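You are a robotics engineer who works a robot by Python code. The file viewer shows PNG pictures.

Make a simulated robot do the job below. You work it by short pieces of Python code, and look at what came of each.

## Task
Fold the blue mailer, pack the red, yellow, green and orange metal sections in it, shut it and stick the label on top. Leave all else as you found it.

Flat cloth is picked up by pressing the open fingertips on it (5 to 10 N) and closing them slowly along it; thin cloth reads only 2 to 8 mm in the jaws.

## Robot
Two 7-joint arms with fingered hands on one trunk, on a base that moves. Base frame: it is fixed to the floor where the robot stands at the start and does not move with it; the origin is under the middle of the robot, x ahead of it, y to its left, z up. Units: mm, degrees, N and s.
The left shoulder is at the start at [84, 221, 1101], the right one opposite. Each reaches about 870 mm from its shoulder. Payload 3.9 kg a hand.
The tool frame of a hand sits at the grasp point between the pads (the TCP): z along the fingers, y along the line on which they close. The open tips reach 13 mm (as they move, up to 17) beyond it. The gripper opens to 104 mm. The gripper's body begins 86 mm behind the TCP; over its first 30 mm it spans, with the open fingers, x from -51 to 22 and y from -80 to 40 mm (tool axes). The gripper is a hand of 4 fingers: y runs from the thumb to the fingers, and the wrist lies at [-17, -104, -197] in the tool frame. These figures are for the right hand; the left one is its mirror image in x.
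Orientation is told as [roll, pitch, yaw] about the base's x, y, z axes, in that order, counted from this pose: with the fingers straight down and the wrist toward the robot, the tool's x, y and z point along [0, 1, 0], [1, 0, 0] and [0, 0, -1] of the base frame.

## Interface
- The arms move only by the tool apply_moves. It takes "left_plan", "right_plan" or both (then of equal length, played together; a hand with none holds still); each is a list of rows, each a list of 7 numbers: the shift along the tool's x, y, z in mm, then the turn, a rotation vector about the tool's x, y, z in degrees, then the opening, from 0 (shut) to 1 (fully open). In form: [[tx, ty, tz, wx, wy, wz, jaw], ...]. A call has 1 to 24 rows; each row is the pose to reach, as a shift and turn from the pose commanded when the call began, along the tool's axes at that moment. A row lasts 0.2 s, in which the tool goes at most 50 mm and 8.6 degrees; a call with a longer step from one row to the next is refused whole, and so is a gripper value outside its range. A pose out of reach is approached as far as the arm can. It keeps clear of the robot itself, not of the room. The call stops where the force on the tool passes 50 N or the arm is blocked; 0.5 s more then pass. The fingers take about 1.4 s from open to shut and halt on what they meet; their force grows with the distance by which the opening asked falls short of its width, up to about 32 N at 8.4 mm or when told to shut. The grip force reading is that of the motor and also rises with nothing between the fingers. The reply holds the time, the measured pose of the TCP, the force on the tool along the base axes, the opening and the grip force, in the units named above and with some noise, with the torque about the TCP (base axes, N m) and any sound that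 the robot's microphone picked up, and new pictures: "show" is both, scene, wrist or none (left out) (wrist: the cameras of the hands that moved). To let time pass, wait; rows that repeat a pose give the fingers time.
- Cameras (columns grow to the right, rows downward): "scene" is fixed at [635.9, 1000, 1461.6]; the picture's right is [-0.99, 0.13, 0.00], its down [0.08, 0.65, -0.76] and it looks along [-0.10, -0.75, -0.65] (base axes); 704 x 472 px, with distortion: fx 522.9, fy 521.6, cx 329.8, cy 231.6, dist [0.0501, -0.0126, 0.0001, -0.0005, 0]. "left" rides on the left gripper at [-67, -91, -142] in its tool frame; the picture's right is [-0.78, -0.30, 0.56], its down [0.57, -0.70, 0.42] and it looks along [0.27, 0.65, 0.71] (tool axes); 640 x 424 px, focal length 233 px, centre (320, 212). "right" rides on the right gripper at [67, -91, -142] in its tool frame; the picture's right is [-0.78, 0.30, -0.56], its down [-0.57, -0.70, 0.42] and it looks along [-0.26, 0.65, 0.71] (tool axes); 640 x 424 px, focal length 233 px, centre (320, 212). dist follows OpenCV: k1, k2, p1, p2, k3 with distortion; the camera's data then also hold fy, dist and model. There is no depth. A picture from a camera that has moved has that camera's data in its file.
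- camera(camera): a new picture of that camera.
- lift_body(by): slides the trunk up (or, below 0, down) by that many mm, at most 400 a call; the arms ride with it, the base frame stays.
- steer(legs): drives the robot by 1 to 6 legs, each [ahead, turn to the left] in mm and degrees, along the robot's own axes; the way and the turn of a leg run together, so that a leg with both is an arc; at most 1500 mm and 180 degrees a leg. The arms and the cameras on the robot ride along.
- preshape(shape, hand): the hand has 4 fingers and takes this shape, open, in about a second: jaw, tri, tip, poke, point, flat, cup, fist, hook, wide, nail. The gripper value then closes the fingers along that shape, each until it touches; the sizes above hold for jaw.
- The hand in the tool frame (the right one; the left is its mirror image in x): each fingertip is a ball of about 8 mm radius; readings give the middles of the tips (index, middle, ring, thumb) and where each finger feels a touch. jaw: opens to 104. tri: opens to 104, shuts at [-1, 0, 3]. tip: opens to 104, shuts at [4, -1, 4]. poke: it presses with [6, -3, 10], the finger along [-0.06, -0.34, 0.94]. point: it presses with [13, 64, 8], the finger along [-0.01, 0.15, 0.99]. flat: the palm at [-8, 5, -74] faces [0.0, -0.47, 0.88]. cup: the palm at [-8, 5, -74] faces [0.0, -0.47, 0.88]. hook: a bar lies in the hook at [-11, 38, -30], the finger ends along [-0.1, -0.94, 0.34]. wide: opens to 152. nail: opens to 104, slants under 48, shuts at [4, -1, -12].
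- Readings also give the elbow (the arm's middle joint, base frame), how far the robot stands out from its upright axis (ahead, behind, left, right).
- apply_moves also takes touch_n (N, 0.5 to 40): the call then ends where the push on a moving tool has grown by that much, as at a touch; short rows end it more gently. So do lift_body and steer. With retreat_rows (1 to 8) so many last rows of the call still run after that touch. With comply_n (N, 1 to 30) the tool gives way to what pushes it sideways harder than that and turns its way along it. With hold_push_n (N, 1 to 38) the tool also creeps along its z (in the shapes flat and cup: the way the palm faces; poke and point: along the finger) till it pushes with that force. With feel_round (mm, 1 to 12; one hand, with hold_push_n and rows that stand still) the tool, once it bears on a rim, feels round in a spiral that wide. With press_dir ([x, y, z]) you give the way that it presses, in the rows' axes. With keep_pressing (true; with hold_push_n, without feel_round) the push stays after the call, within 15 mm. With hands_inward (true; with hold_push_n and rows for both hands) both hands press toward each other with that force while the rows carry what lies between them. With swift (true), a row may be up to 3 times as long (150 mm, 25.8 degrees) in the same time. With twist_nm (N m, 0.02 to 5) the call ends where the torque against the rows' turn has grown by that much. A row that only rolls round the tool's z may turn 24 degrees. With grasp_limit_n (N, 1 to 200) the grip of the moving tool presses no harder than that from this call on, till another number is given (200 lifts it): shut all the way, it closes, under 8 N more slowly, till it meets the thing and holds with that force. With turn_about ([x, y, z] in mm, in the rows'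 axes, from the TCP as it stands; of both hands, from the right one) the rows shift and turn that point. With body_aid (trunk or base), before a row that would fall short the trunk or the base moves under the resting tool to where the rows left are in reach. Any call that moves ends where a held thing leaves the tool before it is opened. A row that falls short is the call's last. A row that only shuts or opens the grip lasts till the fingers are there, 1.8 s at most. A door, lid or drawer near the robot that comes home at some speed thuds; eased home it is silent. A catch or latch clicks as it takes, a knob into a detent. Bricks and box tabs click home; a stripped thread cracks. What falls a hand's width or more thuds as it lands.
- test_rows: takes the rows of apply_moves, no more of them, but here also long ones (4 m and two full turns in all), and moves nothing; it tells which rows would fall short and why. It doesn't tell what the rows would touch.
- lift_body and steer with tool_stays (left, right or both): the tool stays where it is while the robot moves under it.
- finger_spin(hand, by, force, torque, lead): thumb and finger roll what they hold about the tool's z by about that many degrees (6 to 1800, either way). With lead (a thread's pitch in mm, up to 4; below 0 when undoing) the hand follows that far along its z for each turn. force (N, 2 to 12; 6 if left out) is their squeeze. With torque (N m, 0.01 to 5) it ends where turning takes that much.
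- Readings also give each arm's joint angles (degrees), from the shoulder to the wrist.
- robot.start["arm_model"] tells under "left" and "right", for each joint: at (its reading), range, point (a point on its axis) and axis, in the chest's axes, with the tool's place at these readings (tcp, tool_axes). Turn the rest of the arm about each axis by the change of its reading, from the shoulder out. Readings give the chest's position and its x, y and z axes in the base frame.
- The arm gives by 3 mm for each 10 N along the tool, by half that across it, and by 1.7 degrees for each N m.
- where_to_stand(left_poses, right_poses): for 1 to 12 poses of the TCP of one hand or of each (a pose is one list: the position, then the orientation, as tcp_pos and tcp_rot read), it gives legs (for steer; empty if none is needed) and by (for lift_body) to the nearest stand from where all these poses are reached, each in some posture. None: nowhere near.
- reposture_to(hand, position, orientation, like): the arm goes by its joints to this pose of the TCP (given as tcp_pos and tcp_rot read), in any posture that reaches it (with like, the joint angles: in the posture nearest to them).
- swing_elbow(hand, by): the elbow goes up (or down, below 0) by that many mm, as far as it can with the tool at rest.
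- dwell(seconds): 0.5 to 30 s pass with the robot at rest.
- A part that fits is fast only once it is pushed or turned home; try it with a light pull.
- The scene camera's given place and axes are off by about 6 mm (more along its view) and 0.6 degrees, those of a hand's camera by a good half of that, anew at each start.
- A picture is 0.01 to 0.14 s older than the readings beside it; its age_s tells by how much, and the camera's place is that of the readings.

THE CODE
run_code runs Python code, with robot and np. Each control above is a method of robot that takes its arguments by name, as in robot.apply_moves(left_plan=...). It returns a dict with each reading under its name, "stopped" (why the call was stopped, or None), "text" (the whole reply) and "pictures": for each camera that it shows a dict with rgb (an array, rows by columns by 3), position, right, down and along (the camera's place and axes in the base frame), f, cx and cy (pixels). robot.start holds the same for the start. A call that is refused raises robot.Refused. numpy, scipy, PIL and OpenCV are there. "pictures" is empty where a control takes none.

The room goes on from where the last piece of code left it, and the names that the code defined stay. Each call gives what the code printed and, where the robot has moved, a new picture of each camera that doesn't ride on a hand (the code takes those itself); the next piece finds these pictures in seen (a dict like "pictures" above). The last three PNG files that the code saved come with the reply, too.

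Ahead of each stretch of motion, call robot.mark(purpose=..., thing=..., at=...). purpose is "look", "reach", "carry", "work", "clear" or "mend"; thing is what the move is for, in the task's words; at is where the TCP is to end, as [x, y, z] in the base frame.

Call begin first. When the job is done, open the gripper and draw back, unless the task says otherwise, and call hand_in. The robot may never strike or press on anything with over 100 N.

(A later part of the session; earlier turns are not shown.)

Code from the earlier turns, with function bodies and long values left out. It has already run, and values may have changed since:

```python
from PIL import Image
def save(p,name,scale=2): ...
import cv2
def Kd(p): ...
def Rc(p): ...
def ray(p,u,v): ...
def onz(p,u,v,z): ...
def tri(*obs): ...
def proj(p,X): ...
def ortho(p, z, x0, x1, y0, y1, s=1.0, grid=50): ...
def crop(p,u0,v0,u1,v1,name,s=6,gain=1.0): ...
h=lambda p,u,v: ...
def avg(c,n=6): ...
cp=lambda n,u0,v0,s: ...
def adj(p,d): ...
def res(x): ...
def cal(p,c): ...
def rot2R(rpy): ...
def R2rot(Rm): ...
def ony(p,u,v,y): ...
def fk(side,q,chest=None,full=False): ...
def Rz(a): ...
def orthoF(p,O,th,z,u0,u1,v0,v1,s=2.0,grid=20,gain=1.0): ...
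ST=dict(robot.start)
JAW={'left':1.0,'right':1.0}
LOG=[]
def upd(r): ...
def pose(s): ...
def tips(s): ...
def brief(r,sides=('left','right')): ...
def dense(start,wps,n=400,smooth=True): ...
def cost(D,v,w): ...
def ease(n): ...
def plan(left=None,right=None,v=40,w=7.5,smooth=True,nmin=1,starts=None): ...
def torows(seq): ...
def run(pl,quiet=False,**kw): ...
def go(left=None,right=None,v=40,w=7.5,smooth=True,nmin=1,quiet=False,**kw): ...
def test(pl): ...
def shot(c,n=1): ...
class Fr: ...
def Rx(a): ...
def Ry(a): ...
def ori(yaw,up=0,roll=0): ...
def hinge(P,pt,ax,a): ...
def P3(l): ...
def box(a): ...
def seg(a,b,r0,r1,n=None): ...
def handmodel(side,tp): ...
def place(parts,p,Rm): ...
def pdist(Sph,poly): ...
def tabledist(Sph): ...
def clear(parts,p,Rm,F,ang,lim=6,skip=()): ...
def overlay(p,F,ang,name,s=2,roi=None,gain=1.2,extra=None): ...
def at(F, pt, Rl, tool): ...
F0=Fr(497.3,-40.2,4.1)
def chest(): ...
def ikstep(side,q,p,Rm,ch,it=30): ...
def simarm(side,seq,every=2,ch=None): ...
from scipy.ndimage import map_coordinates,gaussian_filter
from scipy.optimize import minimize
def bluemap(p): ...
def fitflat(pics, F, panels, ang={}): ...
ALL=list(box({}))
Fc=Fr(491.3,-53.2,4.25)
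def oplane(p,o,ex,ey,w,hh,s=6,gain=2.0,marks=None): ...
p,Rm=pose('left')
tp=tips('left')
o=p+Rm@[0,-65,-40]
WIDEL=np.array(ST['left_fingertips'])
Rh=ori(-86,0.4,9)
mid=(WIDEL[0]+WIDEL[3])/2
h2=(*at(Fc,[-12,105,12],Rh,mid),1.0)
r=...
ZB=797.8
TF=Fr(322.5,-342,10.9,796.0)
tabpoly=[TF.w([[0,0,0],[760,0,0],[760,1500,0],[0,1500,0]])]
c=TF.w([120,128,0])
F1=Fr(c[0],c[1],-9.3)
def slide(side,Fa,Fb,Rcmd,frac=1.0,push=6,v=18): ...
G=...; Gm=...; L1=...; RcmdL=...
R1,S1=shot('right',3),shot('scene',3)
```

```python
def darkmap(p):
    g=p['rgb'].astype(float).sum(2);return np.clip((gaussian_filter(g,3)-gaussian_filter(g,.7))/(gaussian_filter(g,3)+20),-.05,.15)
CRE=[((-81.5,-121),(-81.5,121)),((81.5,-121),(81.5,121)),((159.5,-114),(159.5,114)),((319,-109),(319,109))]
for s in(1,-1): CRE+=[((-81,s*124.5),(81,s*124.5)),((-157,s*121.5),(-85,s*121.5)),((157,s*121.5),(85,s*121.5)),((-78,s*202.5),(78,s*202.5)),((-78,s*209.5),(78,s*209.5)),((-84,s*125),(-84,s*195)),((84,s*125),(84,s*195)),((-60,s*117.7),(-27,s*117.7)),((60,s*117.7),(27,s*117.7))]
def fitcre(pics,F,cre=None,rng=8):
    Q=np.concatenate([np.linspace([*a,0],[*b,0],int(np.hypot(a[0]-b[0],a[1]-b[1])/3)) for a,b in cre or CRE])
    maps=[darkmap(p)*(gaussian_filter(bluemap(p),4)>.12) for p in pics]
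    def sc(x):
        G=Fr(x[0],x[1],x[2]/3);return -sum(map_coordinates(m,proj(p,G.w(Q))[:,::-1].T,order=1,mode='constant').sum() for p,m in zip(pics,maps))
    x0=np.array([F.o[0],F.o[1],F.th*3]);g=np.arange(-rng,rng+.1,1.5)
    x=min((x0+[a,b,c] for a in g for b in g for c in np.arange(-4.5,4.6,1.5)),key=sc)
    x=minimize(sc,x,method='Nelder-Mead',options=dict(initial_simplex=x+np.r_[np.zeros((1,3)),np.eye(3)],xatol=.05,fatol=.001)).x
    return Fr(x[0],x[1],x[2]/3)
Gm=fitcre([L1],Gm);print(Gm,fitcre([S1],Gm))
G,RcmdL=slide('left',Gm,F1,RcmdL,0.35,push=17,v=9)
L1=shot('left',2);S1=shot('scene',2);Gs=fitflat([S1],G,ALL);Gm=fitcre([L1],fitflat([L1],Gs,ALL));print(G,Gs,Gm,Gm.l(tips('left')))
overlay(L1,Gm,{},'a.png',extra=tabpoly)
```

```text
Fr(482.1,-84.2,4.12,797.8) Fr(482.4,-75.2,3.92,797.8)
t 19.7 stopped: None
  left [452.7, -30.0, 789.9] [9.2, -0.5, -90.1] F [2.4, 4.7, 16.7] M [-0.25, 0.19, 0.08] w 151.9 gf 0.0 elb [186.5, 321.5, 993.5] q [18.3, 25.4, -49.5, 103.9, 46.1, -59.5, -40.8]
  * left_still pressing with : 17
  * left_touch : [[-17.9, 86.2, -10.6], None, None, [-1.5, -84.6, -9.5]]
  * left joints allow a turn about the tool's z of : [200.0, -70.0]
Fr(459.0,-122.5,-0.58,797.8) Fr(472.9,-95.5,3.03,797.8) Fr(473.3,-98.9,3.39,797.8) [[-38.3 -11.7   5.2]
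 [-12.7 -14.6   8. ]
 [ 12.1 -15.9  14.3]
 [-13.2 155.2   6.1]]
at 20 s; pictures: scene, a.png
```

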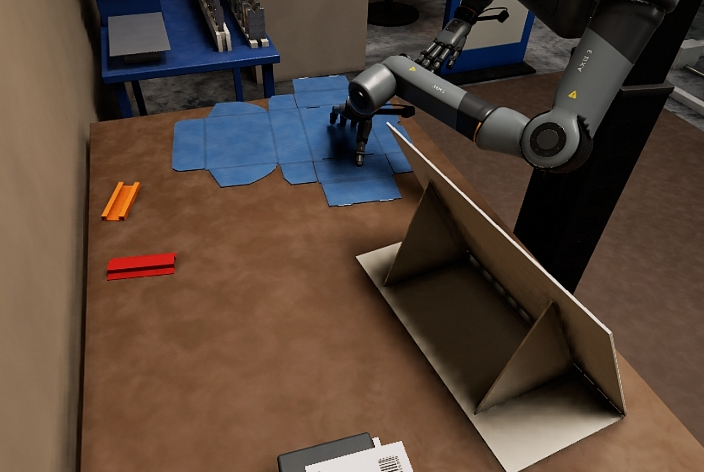

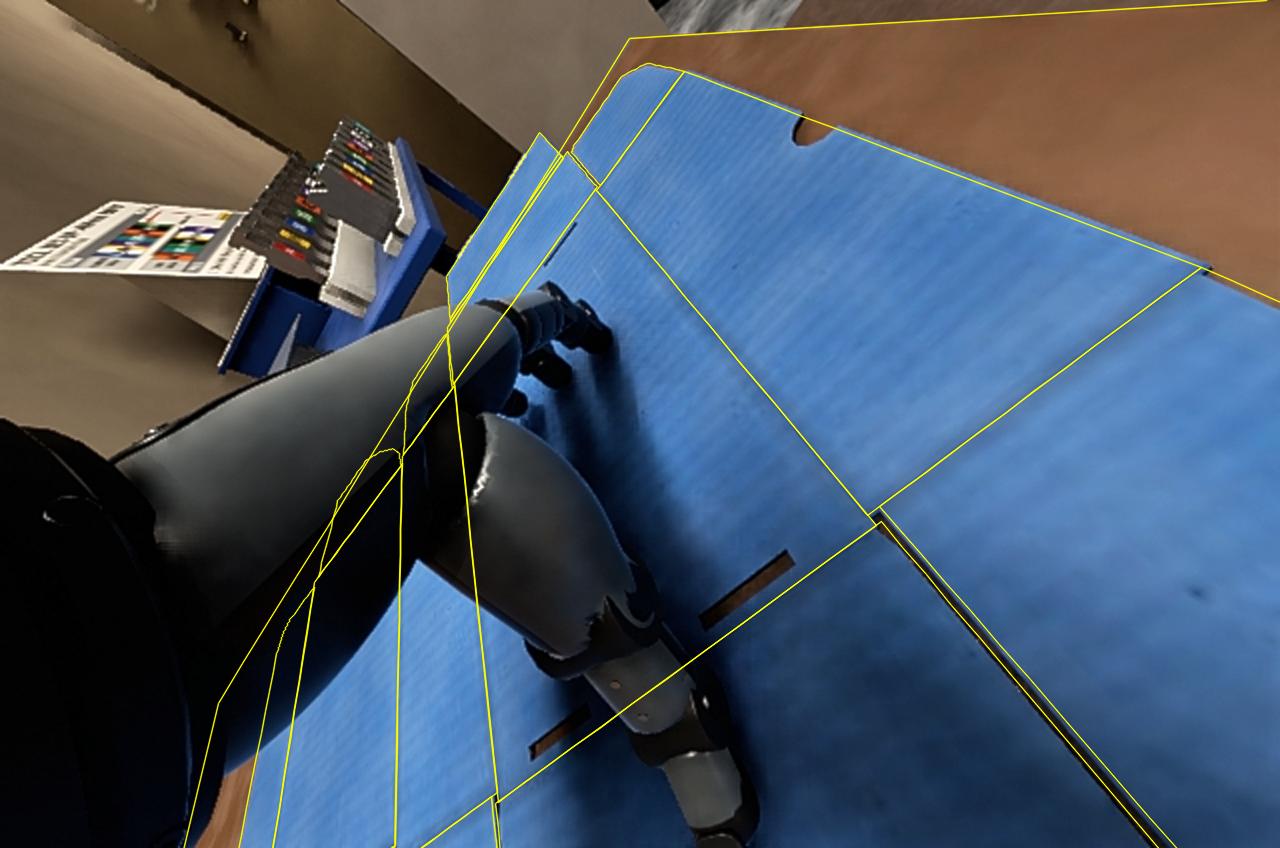

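```python
def stroke(side,d,Rcmd,push=6,v=18,still=2):
    p0=pose(side)[0]
    pl=plan(**{side:[(p0+d,Rcmd,JAW[side])]},v=v,w=4,starts={side:(p0,Rcmd,JAW[side])})
    pl[side]=[pl[side][0]]*(still+1)+pl[side][1:]
    return run(pl,hold_push_n=push,keep_pressing=True,press_dir=(Rcmd.T@[0,0,-1]).tolist())
Ga=Gm;tgt=TF.w([128,108,0]);d=tgt-Ga.o;d[2]=0;print(d)
robot.mark(purpose='carry',thing='blue mailer',at=(pose('left')[0]+d*1.4).round().tolist())
r=stroke('left',d*0.8,RcmdL,push=5.5,v=20)
def locate(G):
    global L1,S1
    L1=shot('left',2);S1=shot('scene',2);Gs=fitflat([S1],G,ALL);Gs.o[1]-=4;Gm=fitcre([L1],Gs,rng=9);print(Gs,Gm,'table ab',TF.l(Gm.o),'\n',Gm.l(tips('left')));return Gm
Gm=locate(Fr(*(Ga.o[:2]+d[:2]*.55),Ga.th))
overlay(L1,Gm,{},'a.png',extra=tabpoly)
```

```text
[ -45.5 -112.9    0. ]
t 21.8 stopped: None
  left [414.5, -119.0, 791.3] [9.0, -0.3, -90.2] F [1.5, 2.2, 5.4] M [-0.15, 0.09, 0.05] w 151.9 gf 0.0 elb [188.1, 264.4, 979.7] q [19.5, 14.4, -57.5, 99.8, 34.0, -59.6, -30.9]
  * left_still pressing with : 5.5
  * left_touch : [[-14.7, 82.1, -8.9], None, None, [-1.5, -84.1, -6.7]]
  * left joints allow a turn about the tool's z of : [190.0, -60.0]
Fr(463.7,-119.6,4.36,797.8) Fr(464.7,-122.2,4.71,797.8) table ab [181.2 188.9   1.8] 
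 [[-73.3 -74.4   5.7]
 [-47.7 -77.3   8.7]
 [-23.2 -79.3  15.3]
 [-45.8  91.3   7.4]]
at 22 s; pictures: scene, a.png
```

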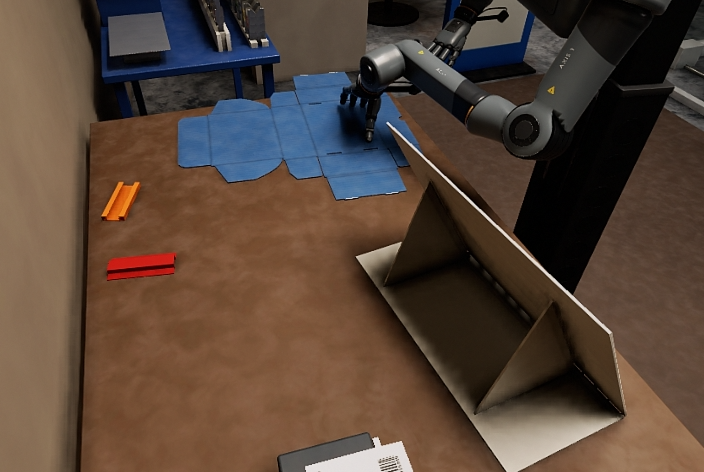

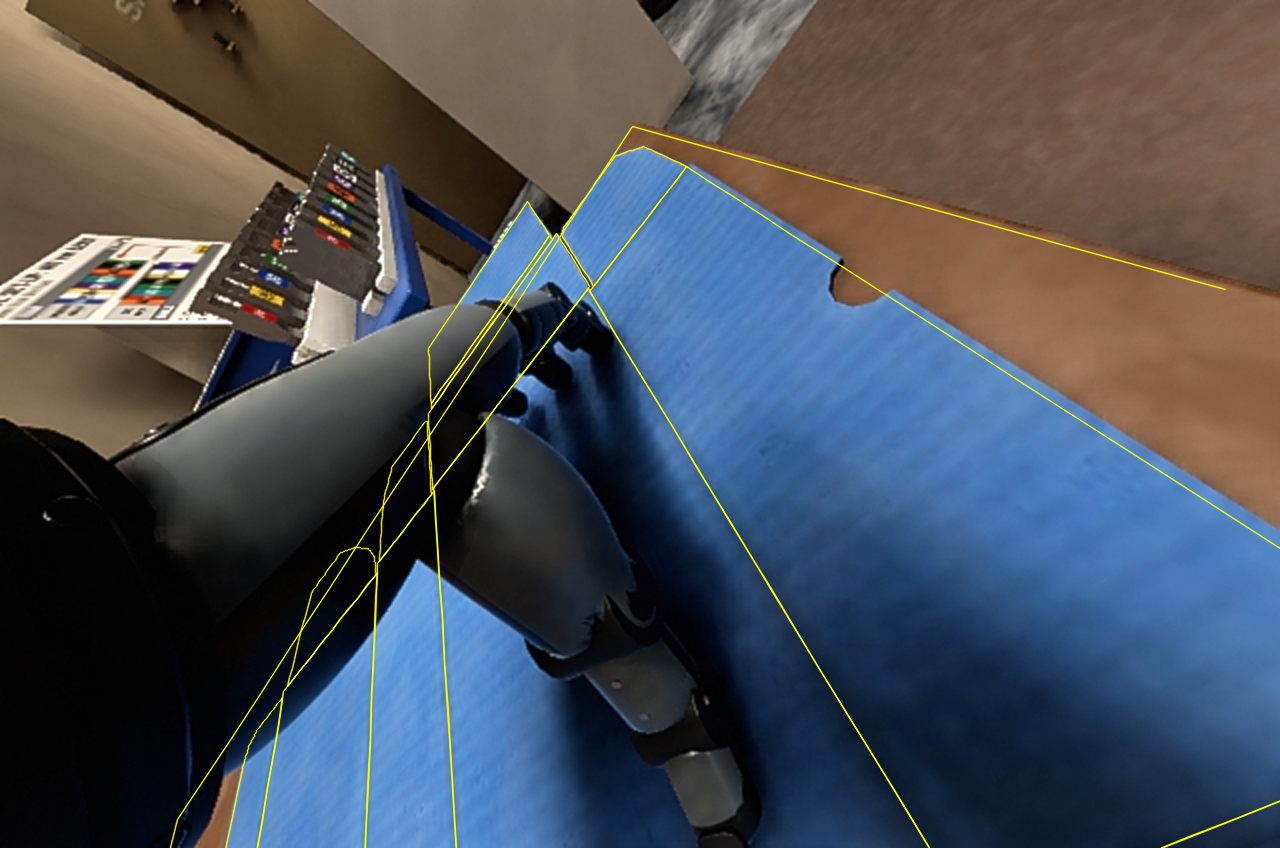

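```python
def com():
    A=0;C=np.zeros(2)
    for P_ in box({}).values():
        x,y=P_[:,0],P_[:,1];cr=x*np.roll(y,-1)-np.roll(x,-1)*y;a=cr.sum()/2
        c=np.array([((x+np.roll(x,-1))*cr).sum(),((y+np.roll(y,-1))*cr).sum()])/(6*a);A+=abs(a);C+=abs(a)*c
    return A,C/A
print(com())
Fc=Fr(464.5,-121.5,4.6)
WIDEL=np.array([[-14.8,83.0,-14.6],[11.5,84,-12.8],[36.8,83,-14.5],[0.3,-83.9,-14.5]]);HWL=handmodel('left',WIDEL)
Rk=ori(-35,-6,15)
k1=(*at(Fc,[169,152,24],Rk,WIDEL[0]),1.0);k2=(*at(Fc,[169,152,8],Rk,WIDEL[0]),1.0)
p,Rm=pose('left')
print(Fc.l(WIDEL@k2[1].T+k2[0]))
pl=plan(left=[(p+[8,10,22],Rm,1),(k1[0]+[-25,-20,8],k1[1],1),k1,k2],v=45);test(pl);simarm('left',pl['left'],3)
```

```text
(np.float64(218074.5), array([83.3,  0. ]))
[[169.  152.    8. ]
 [185.1 172.3  12.9]
 [198.7 192.1  21.2]
 [ 41.7 258.9  29.2]]
every row is in reach
left fingertips at the last pose, as now bent (base frame): [[621.0, 42.0, 803.0], [635.0, 63.0, 809.0], [649.0, 83.0, 818.0], [485.0, 137.0, 825.0]]
0 [ 414.5 -119.   791.3] q [ 20.  15. -57. 100.  34. -60. -31.] e 0 elb [187. 265. 981.] wr [401. -13. 987.]
3 [437.8 -83.9 818.9] q [ 18.  17. -53. 106.  28. -65. -21.] e 0 elb [179. 277. 980.] wr [ 404.   12. 1018.]
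6 [474.  -11.5 825.7] q [ 13.  18. -47. 109.  14. -68.  -7.] e 0 elb [155. 289. 974.] wr [ 407.   54. 1028.]
9 [517.8  63.1 828.1] q [ 11.  17. -41. 105.   4. -72.   6.] e 0 elb [152. 288. 973.] wr [ 431.   89. 1032.]
12 [557.8 101.5 804.3] q [ 14.  17. -37.  96.   3. -68.   8.] e 0 elb [168. 287. 978.] wr [ 468.  114. 1008.]
at 22 s; pictures: scene
```

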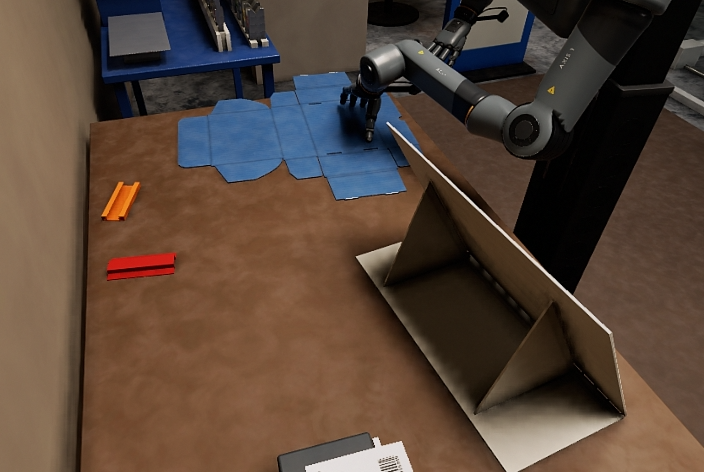

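```python
robot.mark(purpose='mend',thing='blue mailer',at=k2[0].round().tolist())
pl=plan(left=[(p+[8,10,22],Rm,1),(k1[0]+[-25,-20,8],k1[1],1),k1,(k2[0]+[0,0,3],k2[1],1)],v=45)
r=run(pl)
L1=shot('left',3);Gm=fitcre([L1],Fc,rng=5);print(Gm,Gm.l(tips('left')))
overlay(L1,Gm,{},'a.png',s=3,roi=(200,60,640,424),extra=tabpoly)
```

```text
t 24.7 stopped: None
  left [558.1, 99.0, 805.6] [15.2, 6.2, -30.5] F [-0.4, 0.2, 0.4] M [-0.03, -0.01, 0.0] w 151.9 gf 0.1 elb [169.0, 286.1, 978.9] q [14.4, 16.9, -37.3, 95.5, 3.0, -67.8, 8.1]
  * left joints allow a turn about the tool's z of : [130.0, -70.0]
Fr(463.8,-122.2,4.65,797.8) [[169.  149.4   9.3]
 [186.1 169.9  14.3]
 [200.6 188.7  23.5]
 [ 42.9 256.5  31. ]]
at 25 s; pictures: scene, a.png
```

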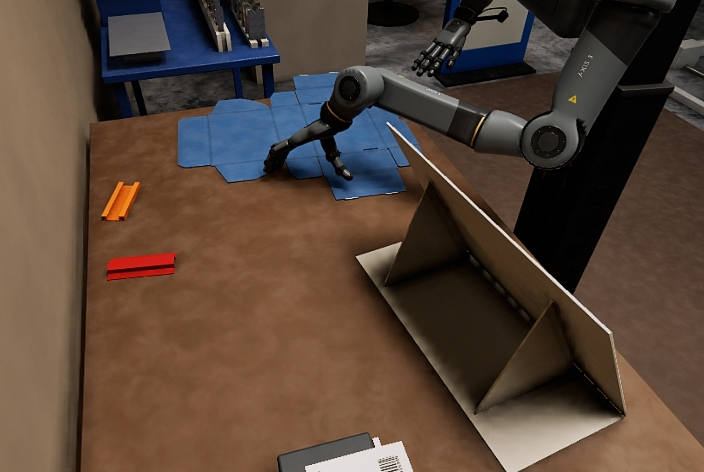

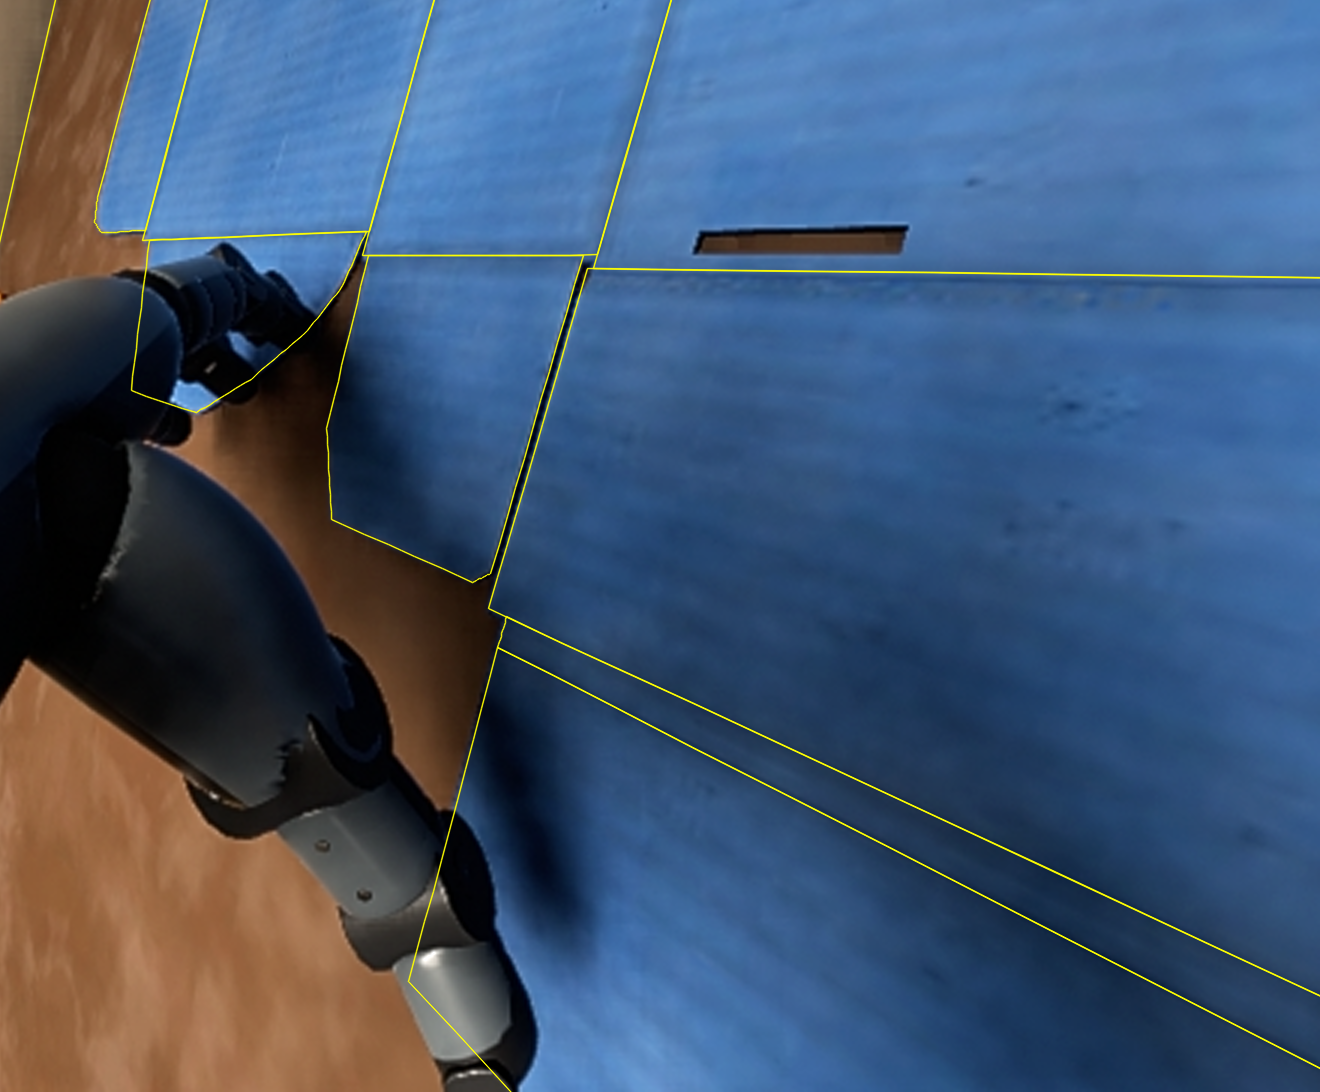

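```python
Fc=Gm;RcmdL=k2[1]
tgt=TF.w([130,104,0]);d=tgt-Fc.o;d[2]=0;free=Fc.R@[-7.5,-15.5,0]
p0=pose('left')[0]
robot.mark(purpose='carry',thing='blue mailer',at=(p0+d+free).round().tolist())
pl=plan(left=[(p0+[0,0,-4]+free+d*.5,RcmdL,1)],v=14,starts={'left':(p0+[0,0,-4],RcmdL,1)})
pl['left']=[(p0,RcmdL,1)]+[pl['left'][0]]*2+pl['left'][1:]
r=run(pl,hold_push_n=2.5,keep_pressing=True,press_dir=(RcmdL.T@[0,0,-1]).tolist())
Gm=locate(Fr(*(Fc.o[:2]+d[:2]*.5),Fc.th))
overlay(L1,Gm,{},'a.png',extra=tabpoly)
```

```text
t 26.7 stopped: None
  left [536.6, 37.6, 801.8] [15.3, 5.7, -30.3] F [1.1, 1.4, 3.0] M [-0.12, -0.18, 0.1] w 151.9 gf 0.0 elb [167.1, 256.0, 969.2] q [14.2, 10.9, -42.8, 93.6, -4.5, -69.3, 13.9]
  * left_still pressing with : 2.5
  * left_touch : [[-18.2, 85.3, -9.0], None, None, None]
  * left joints allow a turn about the tool's z of : [130.0, -50.0]
Fr(448.5,-146.5,2.20,797.8) Fr(448.5,-148.5,2.44,797.8) table ab [160.3 166.2   1.8] 
 [[155.7 121.3   6.2]
 [171.9 142.4  11.2]
 [185.5 161.9  20.5]
 [ 25.1 223.   26.5]]
at 27 s; pictures: scene, a.png
```

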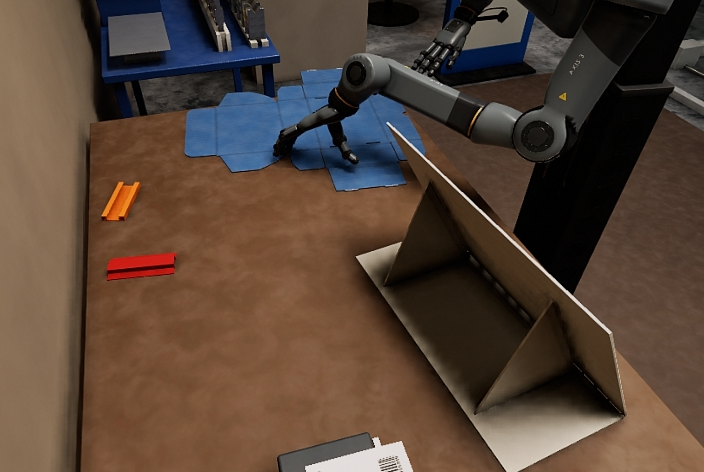

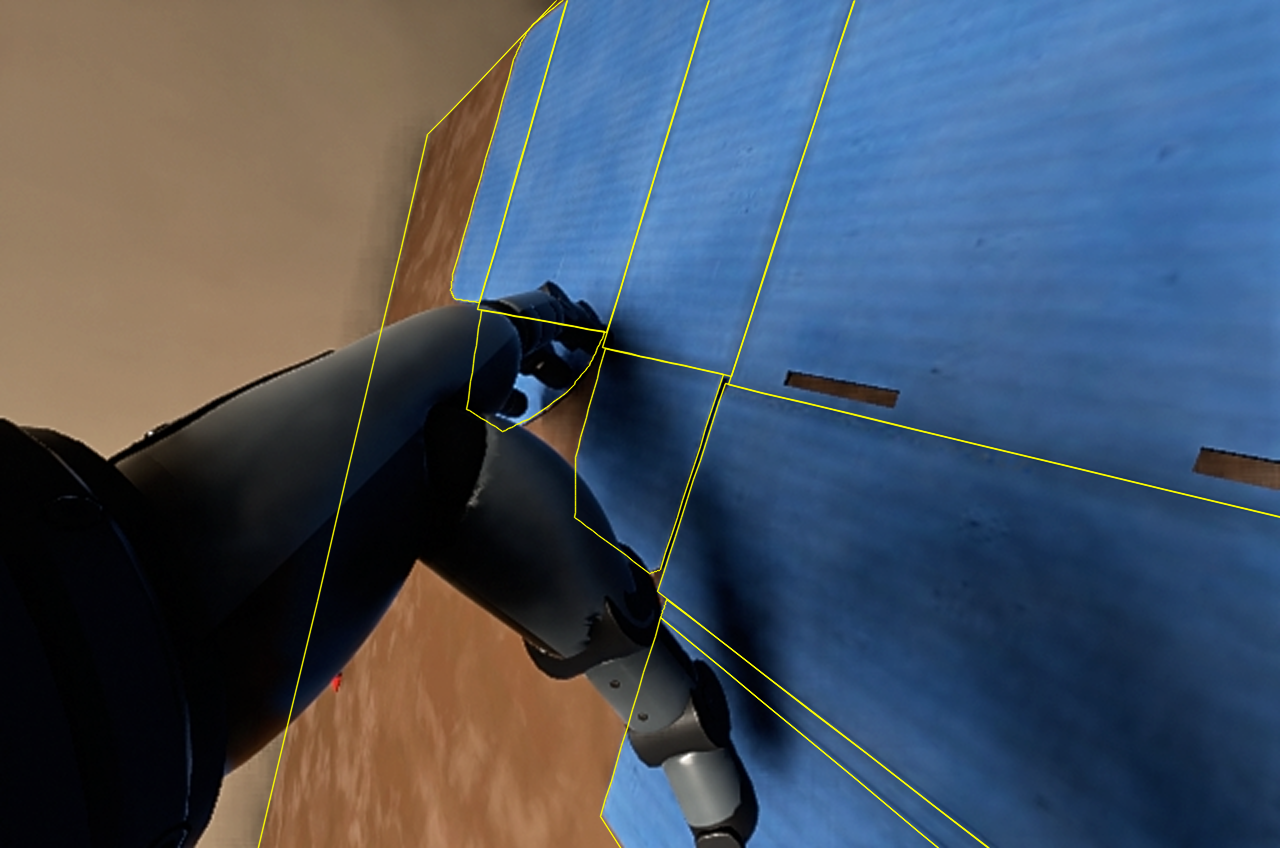

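```python
for r_ in LOG:
    if 'left_touch' in r_:
        p=np.array(r_['left_tcp_pos']);Rm=rot2R(r_['left_tcp_rot'])
        print(r_['clock'],[(p+Rm@t).round(1).tolist() for t in r_['left_touch'] if t is not None],r_['left_ft_force'])
p,Rm=pose('left');print(Gm.l(p+Rm@ST['left_touch'][0]))
L1=shot('left',6);crop(L1,260,135,330,205,'a.png',14,3.0)
S1=shot('scene',6);crop(S1,250,115,320,175,'b.png',14,2.0)
R1=shot('right',6);save(R1,'c.png')
```

```text
9.3 [[504.1, -15.5, 797.6]] [-1.6, 2.3, 9.0]
12.4 [[431.8, -172.7, 796.5], [419.7, -49.8, 796.8]] [1.6, 2.8, 8.1]
16.9 [[475.7, -35.0, 798.2], [465.8, 131.4, 798.1]] [-0.7, 1.7, 4.9]
18.0 [[457.4, -76.0, 797.0], [459.2, 91.8, 797.5]] [2.1, 1.4, 7.4]
19.7 [[433.2, -116.1, 798.3], [449.8, 54.7, 798.3]] [2.4, 4.7, 16.7]
21.8 [[398.3, -201.0, 798.2], [412.3, -34.9, 797.2]] [1.5, 2.2, 5.4]
26.7 [[600.2, -22.6, 797.2]] [1.1, 1.4, 3.0]
[156.9 119.3  -0.6]
at 27 s; pictures: a.png, b.png, c.png
```

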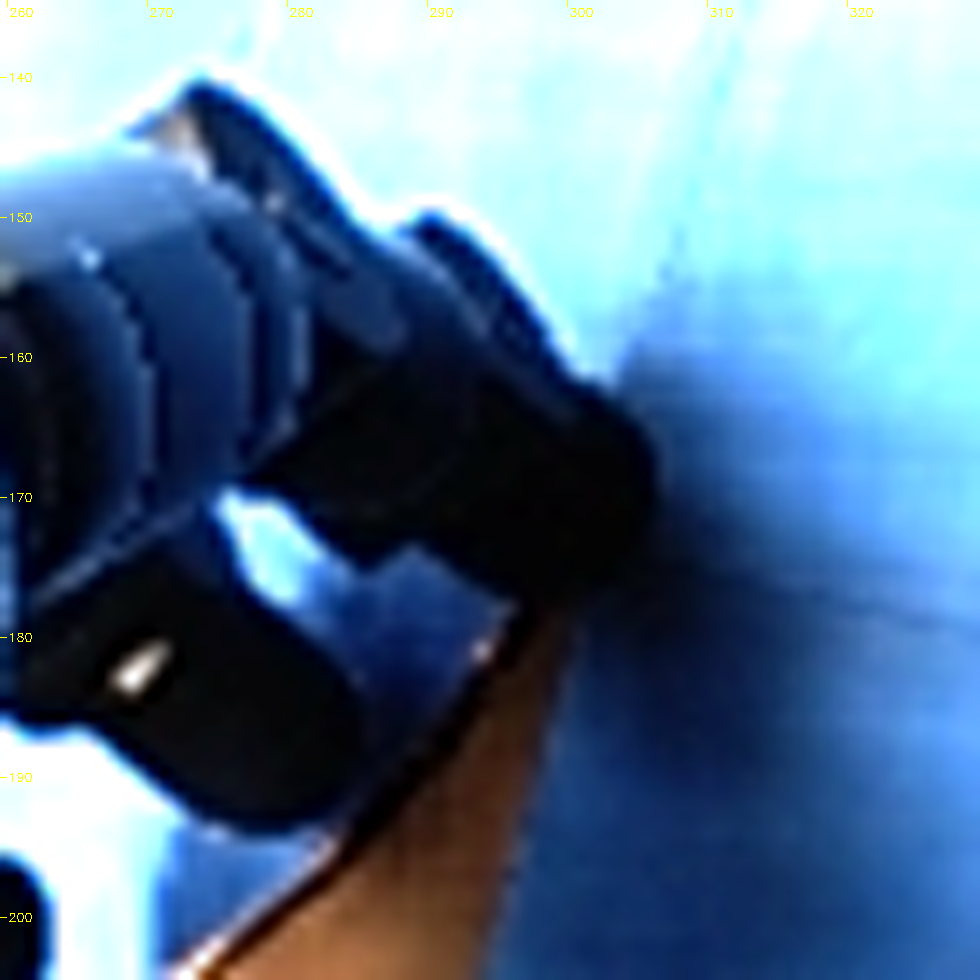

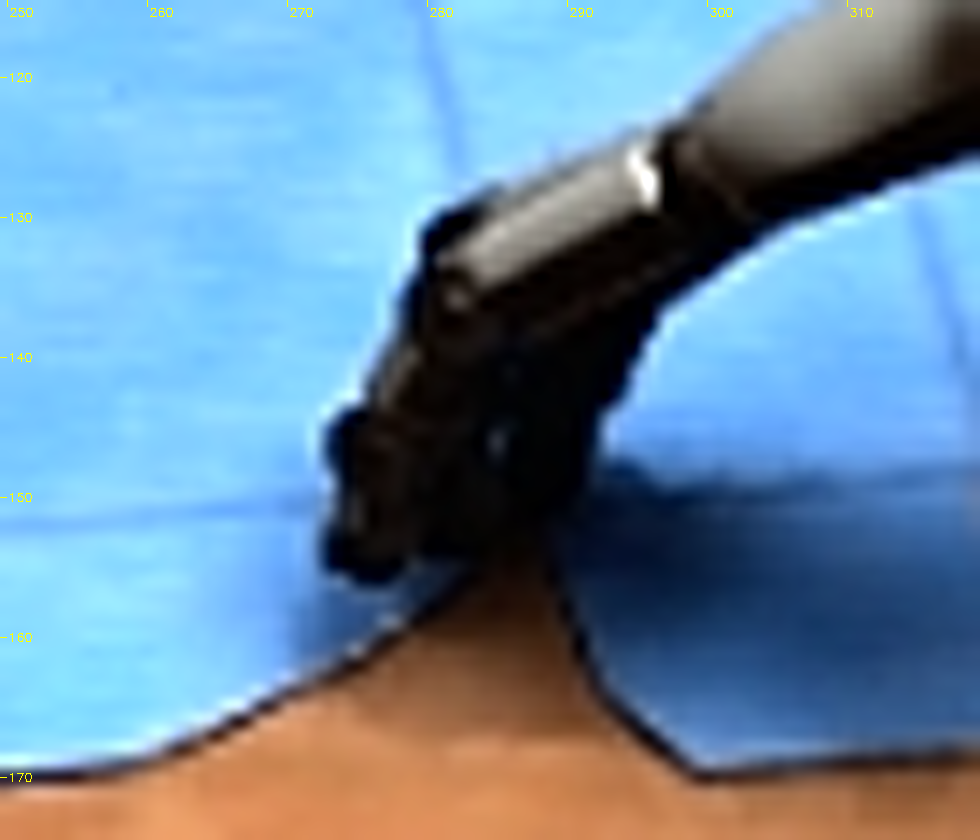

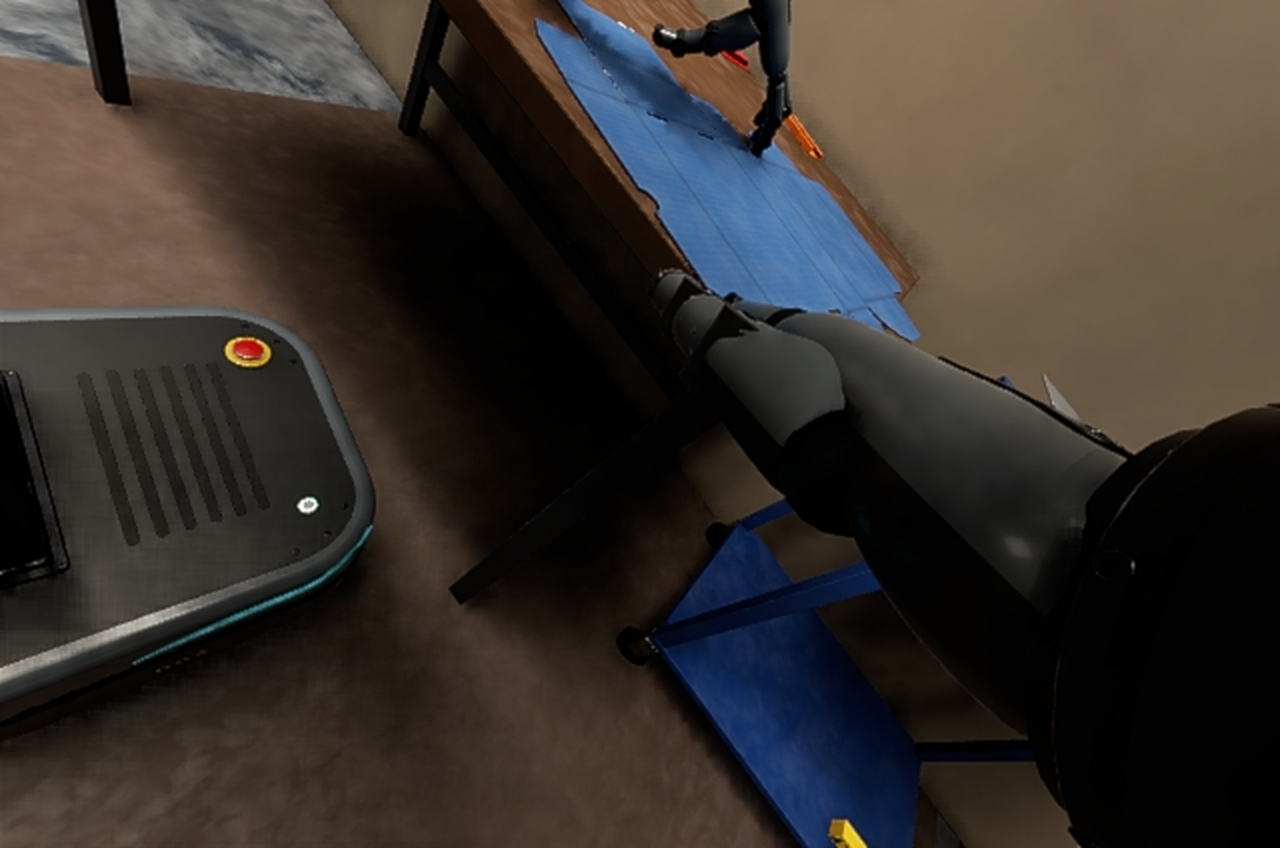

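```python
Fc=Gm;tgt=TF.w([133,110,0]);d=tgt-Fc.o;d[2]=0;print(d)
r=stroke('left',d*.35,RcmdL,push=2.5,v=10,still=0)
Gm=locate(Fr(*(Fc.o[:2]+d[:2]*.2),Fc.th))
```

```text
[-16.2 -60.3   0. ]
t 27.7 stopped: None
  left [530.9, 15.9, 800.4] [15.3, 5.6, -30.4] F [-0.3, 2.0, 3.8] M [-0.27, -0.3, 0.13] w 151.8 gf 0.1 elb [167.7, 242.0, 969.7] q [14.8, 8.7, -44.5, 92.1, -6.4, -69.9, 15.7]
  * left_still pressing with : 2.5
  * left_touch : [[-19.5, 87.1, -9.4], None, None, None]
  * left joints allow a turn about the tool's z of : [130.0, -40.0]
Fr(441.2,-159.7,1.57,797.8) Fr(441.1,-161.9,1.81,797.8) table ab [150.5 154.4   1.8] 
 [[155.8 115.7   3.6]
 [171.6 135.9  10. ]
 [185.  155.4  19.2]
 [ 24.  215.1  24.9]]
at 28 s; pictures: scene
```

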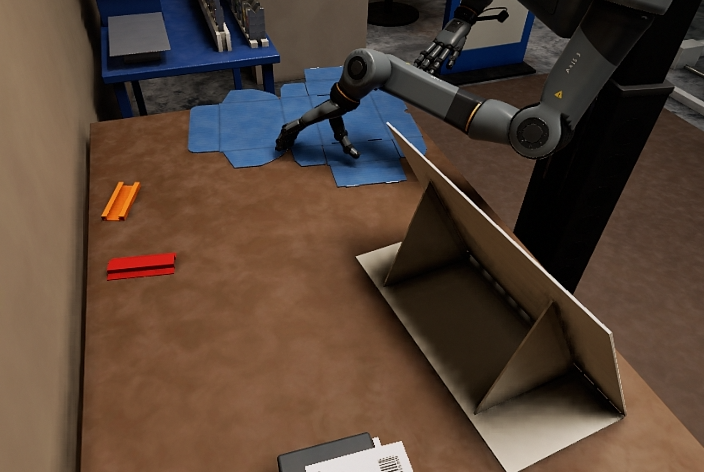

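```python
Fc=Gm;tgt=TF.w([134,112,0]);d=tgt-Fc.o;d[2]=0;print(d)
r=stroke('left',d*1.15,RcmdL,push=2.5,v=10,still=0)
Gm=locate(Fr(*(Fc.o[:2]+d[:2]*.8),Fc.th))
overlay(S1,Gm,{},'c.png',s=4,roi=(160,20,460,220),extra=tabpoly)
```

```text
[ -8.2 -44.8   0. ]
t 29.5 stopped: None
  left [521.5, -36.9, 802.3] [15.3, 5.8, -30.5] F [0.7, 1.0, 3.2] M [-0.19, -0.21, 0.07] w 151.8 gf 0.0 elb [176.2, 208.2, 971.7] q [17.2, 2.8, -48.1, 86.9, -10.1, -71.2, 19.8]
  * left_still pressing with : 2.5
  * left_touch : [[-18.5, 86.5, -9.3], None, None, None]
  * left joints allow a turn about the tool's z of : [120.0, -30.0]
Fr(428.6,-190.7,0.25,797.8) Fr(428.5,-193.2,0.49,797.8) table ab [132.3 126.1   1.8] 
 [[156.   97.6   5.2]
 [171.4 118.1  11.6]
 [184.4 137.9  20.8]
 [ 22.2 194.1  27.1]]
at 30 s; pictures: scene, c.png
```

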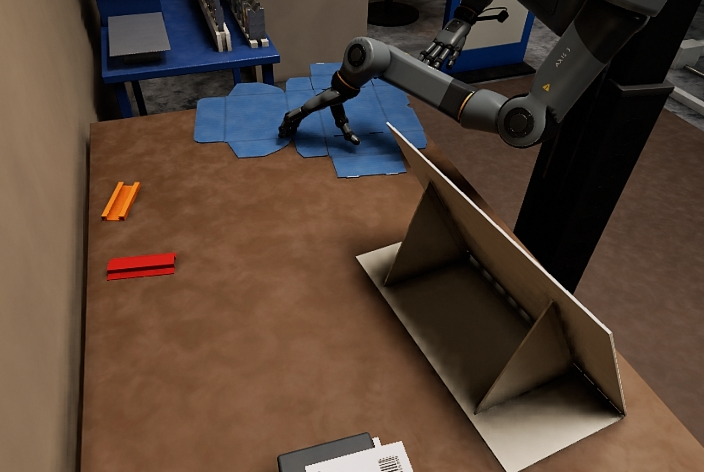

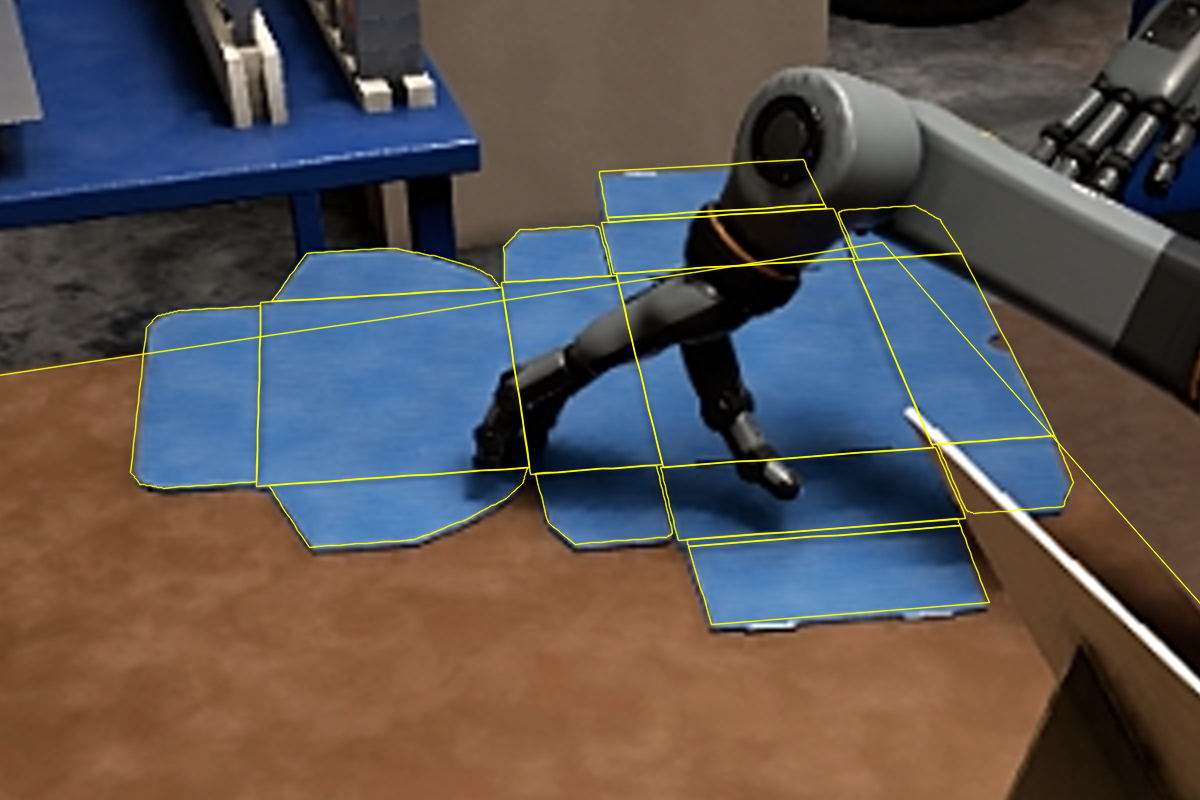

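```python
Fc=Gm
r=stroke('left',np.array([1.5,-20,0]),RcmdL,push=2.5,v=10,still=0)
Gm=locate(Fr(Fc.o[0]-2,Fc.o[1]-12,Fc.th));Fc=Gm
Rh=ori(-86,0.4,9);mid=(WIDEL[0]+WIDEL[3])/2
h2=(*at(Fc,[-10,112,10],Rh,mid),1.0)
p,Rm=pose('left')
robot.mark(purpose='reach',thing='blue mailer',at=h2[0].round().tolist())
pl=plan(left=[(p+[-6,0,14],Rm,1),(h2[0]+[10,3,16],h2[1],1),h2],v=45);r=run(pl)
RcmdL=h2[1]
r=upd(robot.apply_moves(left_plan=[[0,0,1,0,0,0,1],[0,0,2,0,0,0,1],[0,0,2,0,0,0,1],[0,0,2,0,0,0,1]],hold_push_n=10,keep_pressing=True,press_dir=(h2[1].T@[0,0,-1]).tolist()))
brief(r,['left'])
Gm=locate(Fc);Fc=Gm
R1=shot('right',3)
overlay(L1,Gm,{},'a.png',extra=tabpoly);overlay(R1,Gm,{},'b.png',extra=tabpoly)
```

```text
t 30.6 stopped: None
  left [521.9, -55.0, 801.7] [15.3, 5.8, -30.5] F [-0.2, 0.7, 3.1] M [-0.17, -0.19, 0.06] w 151.8 gf 0.1 elb [181.0, 194.9, 976.5] q [18.9, 0.4, -48.9, 83.6, -10.8, -71.1, 21.2]
  * left_still pressing with : 2.5
  * left_touch : [[-18.8, 86.8, -9.1], None, None, None]
  * left joints allow a turn about the tool's z of : [110.0, -20.0]
Fr(428.9,-199.2,-0.45,797.8) Fr(429.9,-198.3,-0.46,797.8) table ab [132.7 120.8   1.8] 
 [[154.2  86.4   5.2]
 [168.5 107.9  11. ]
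 [181.2 127.9  20.2]
 [ 18.  181.5  26.5]]
t 33.2 stopped: None
  left [430.5, -86.7, 794.7] [8.8, -0.4, -86.7] F [-0.5, 0.0, 0.6] M [0.0, -0.01, 0.0] w 151.8 gf 0.0 elb [215.1, 304.7, 1006.3] q [25.3, 24.5, -61.9, 103.4, 38.4, -53.9, -22.4]
  * left joints allow a turn about the tool's z of : [190.0, -80.0]
t 34.2 stopped: None
  left [431.4, -86.1, 790.3] [8.9, -0.6, -86.6] F [-0.8, 1.0, 10.8] M [0.13, 0.07, 0.04] w 151.9 gf 0.1 elb [214.0, 304.1, 1004.4] q [25.2, 24.2, -62.1, 102.5, 38.3, -53.1, -22.7]
  * left_mean force : [-0.31, 1.03, 10.6]
  * left_still pressing with : 10
  * left_touch : [[-16.6, 82.8, -8.9], [7.6, 89.1, -5.9], None, [-0.5, -84.3, -8.4]]
  * right_mean force : [0.19, -0.19, 0.11]
  * left joints allow a turn about the tool's z of : [190.0, -70.0]
Fr(428.6,-199.0,-0.60,797.8) Fr(429.3,-199.0,-0.27,797.8) table ab [131.9 120.3   1.8] 
 [[-10.1  29.2   5.7]
 [ 16.3  29.6   8.1]
 [ 40.8  31.2  14.7]
 [ -6.2 196.3   6.2]]
at 34 s; pictures: scene, a.png, b.png
```

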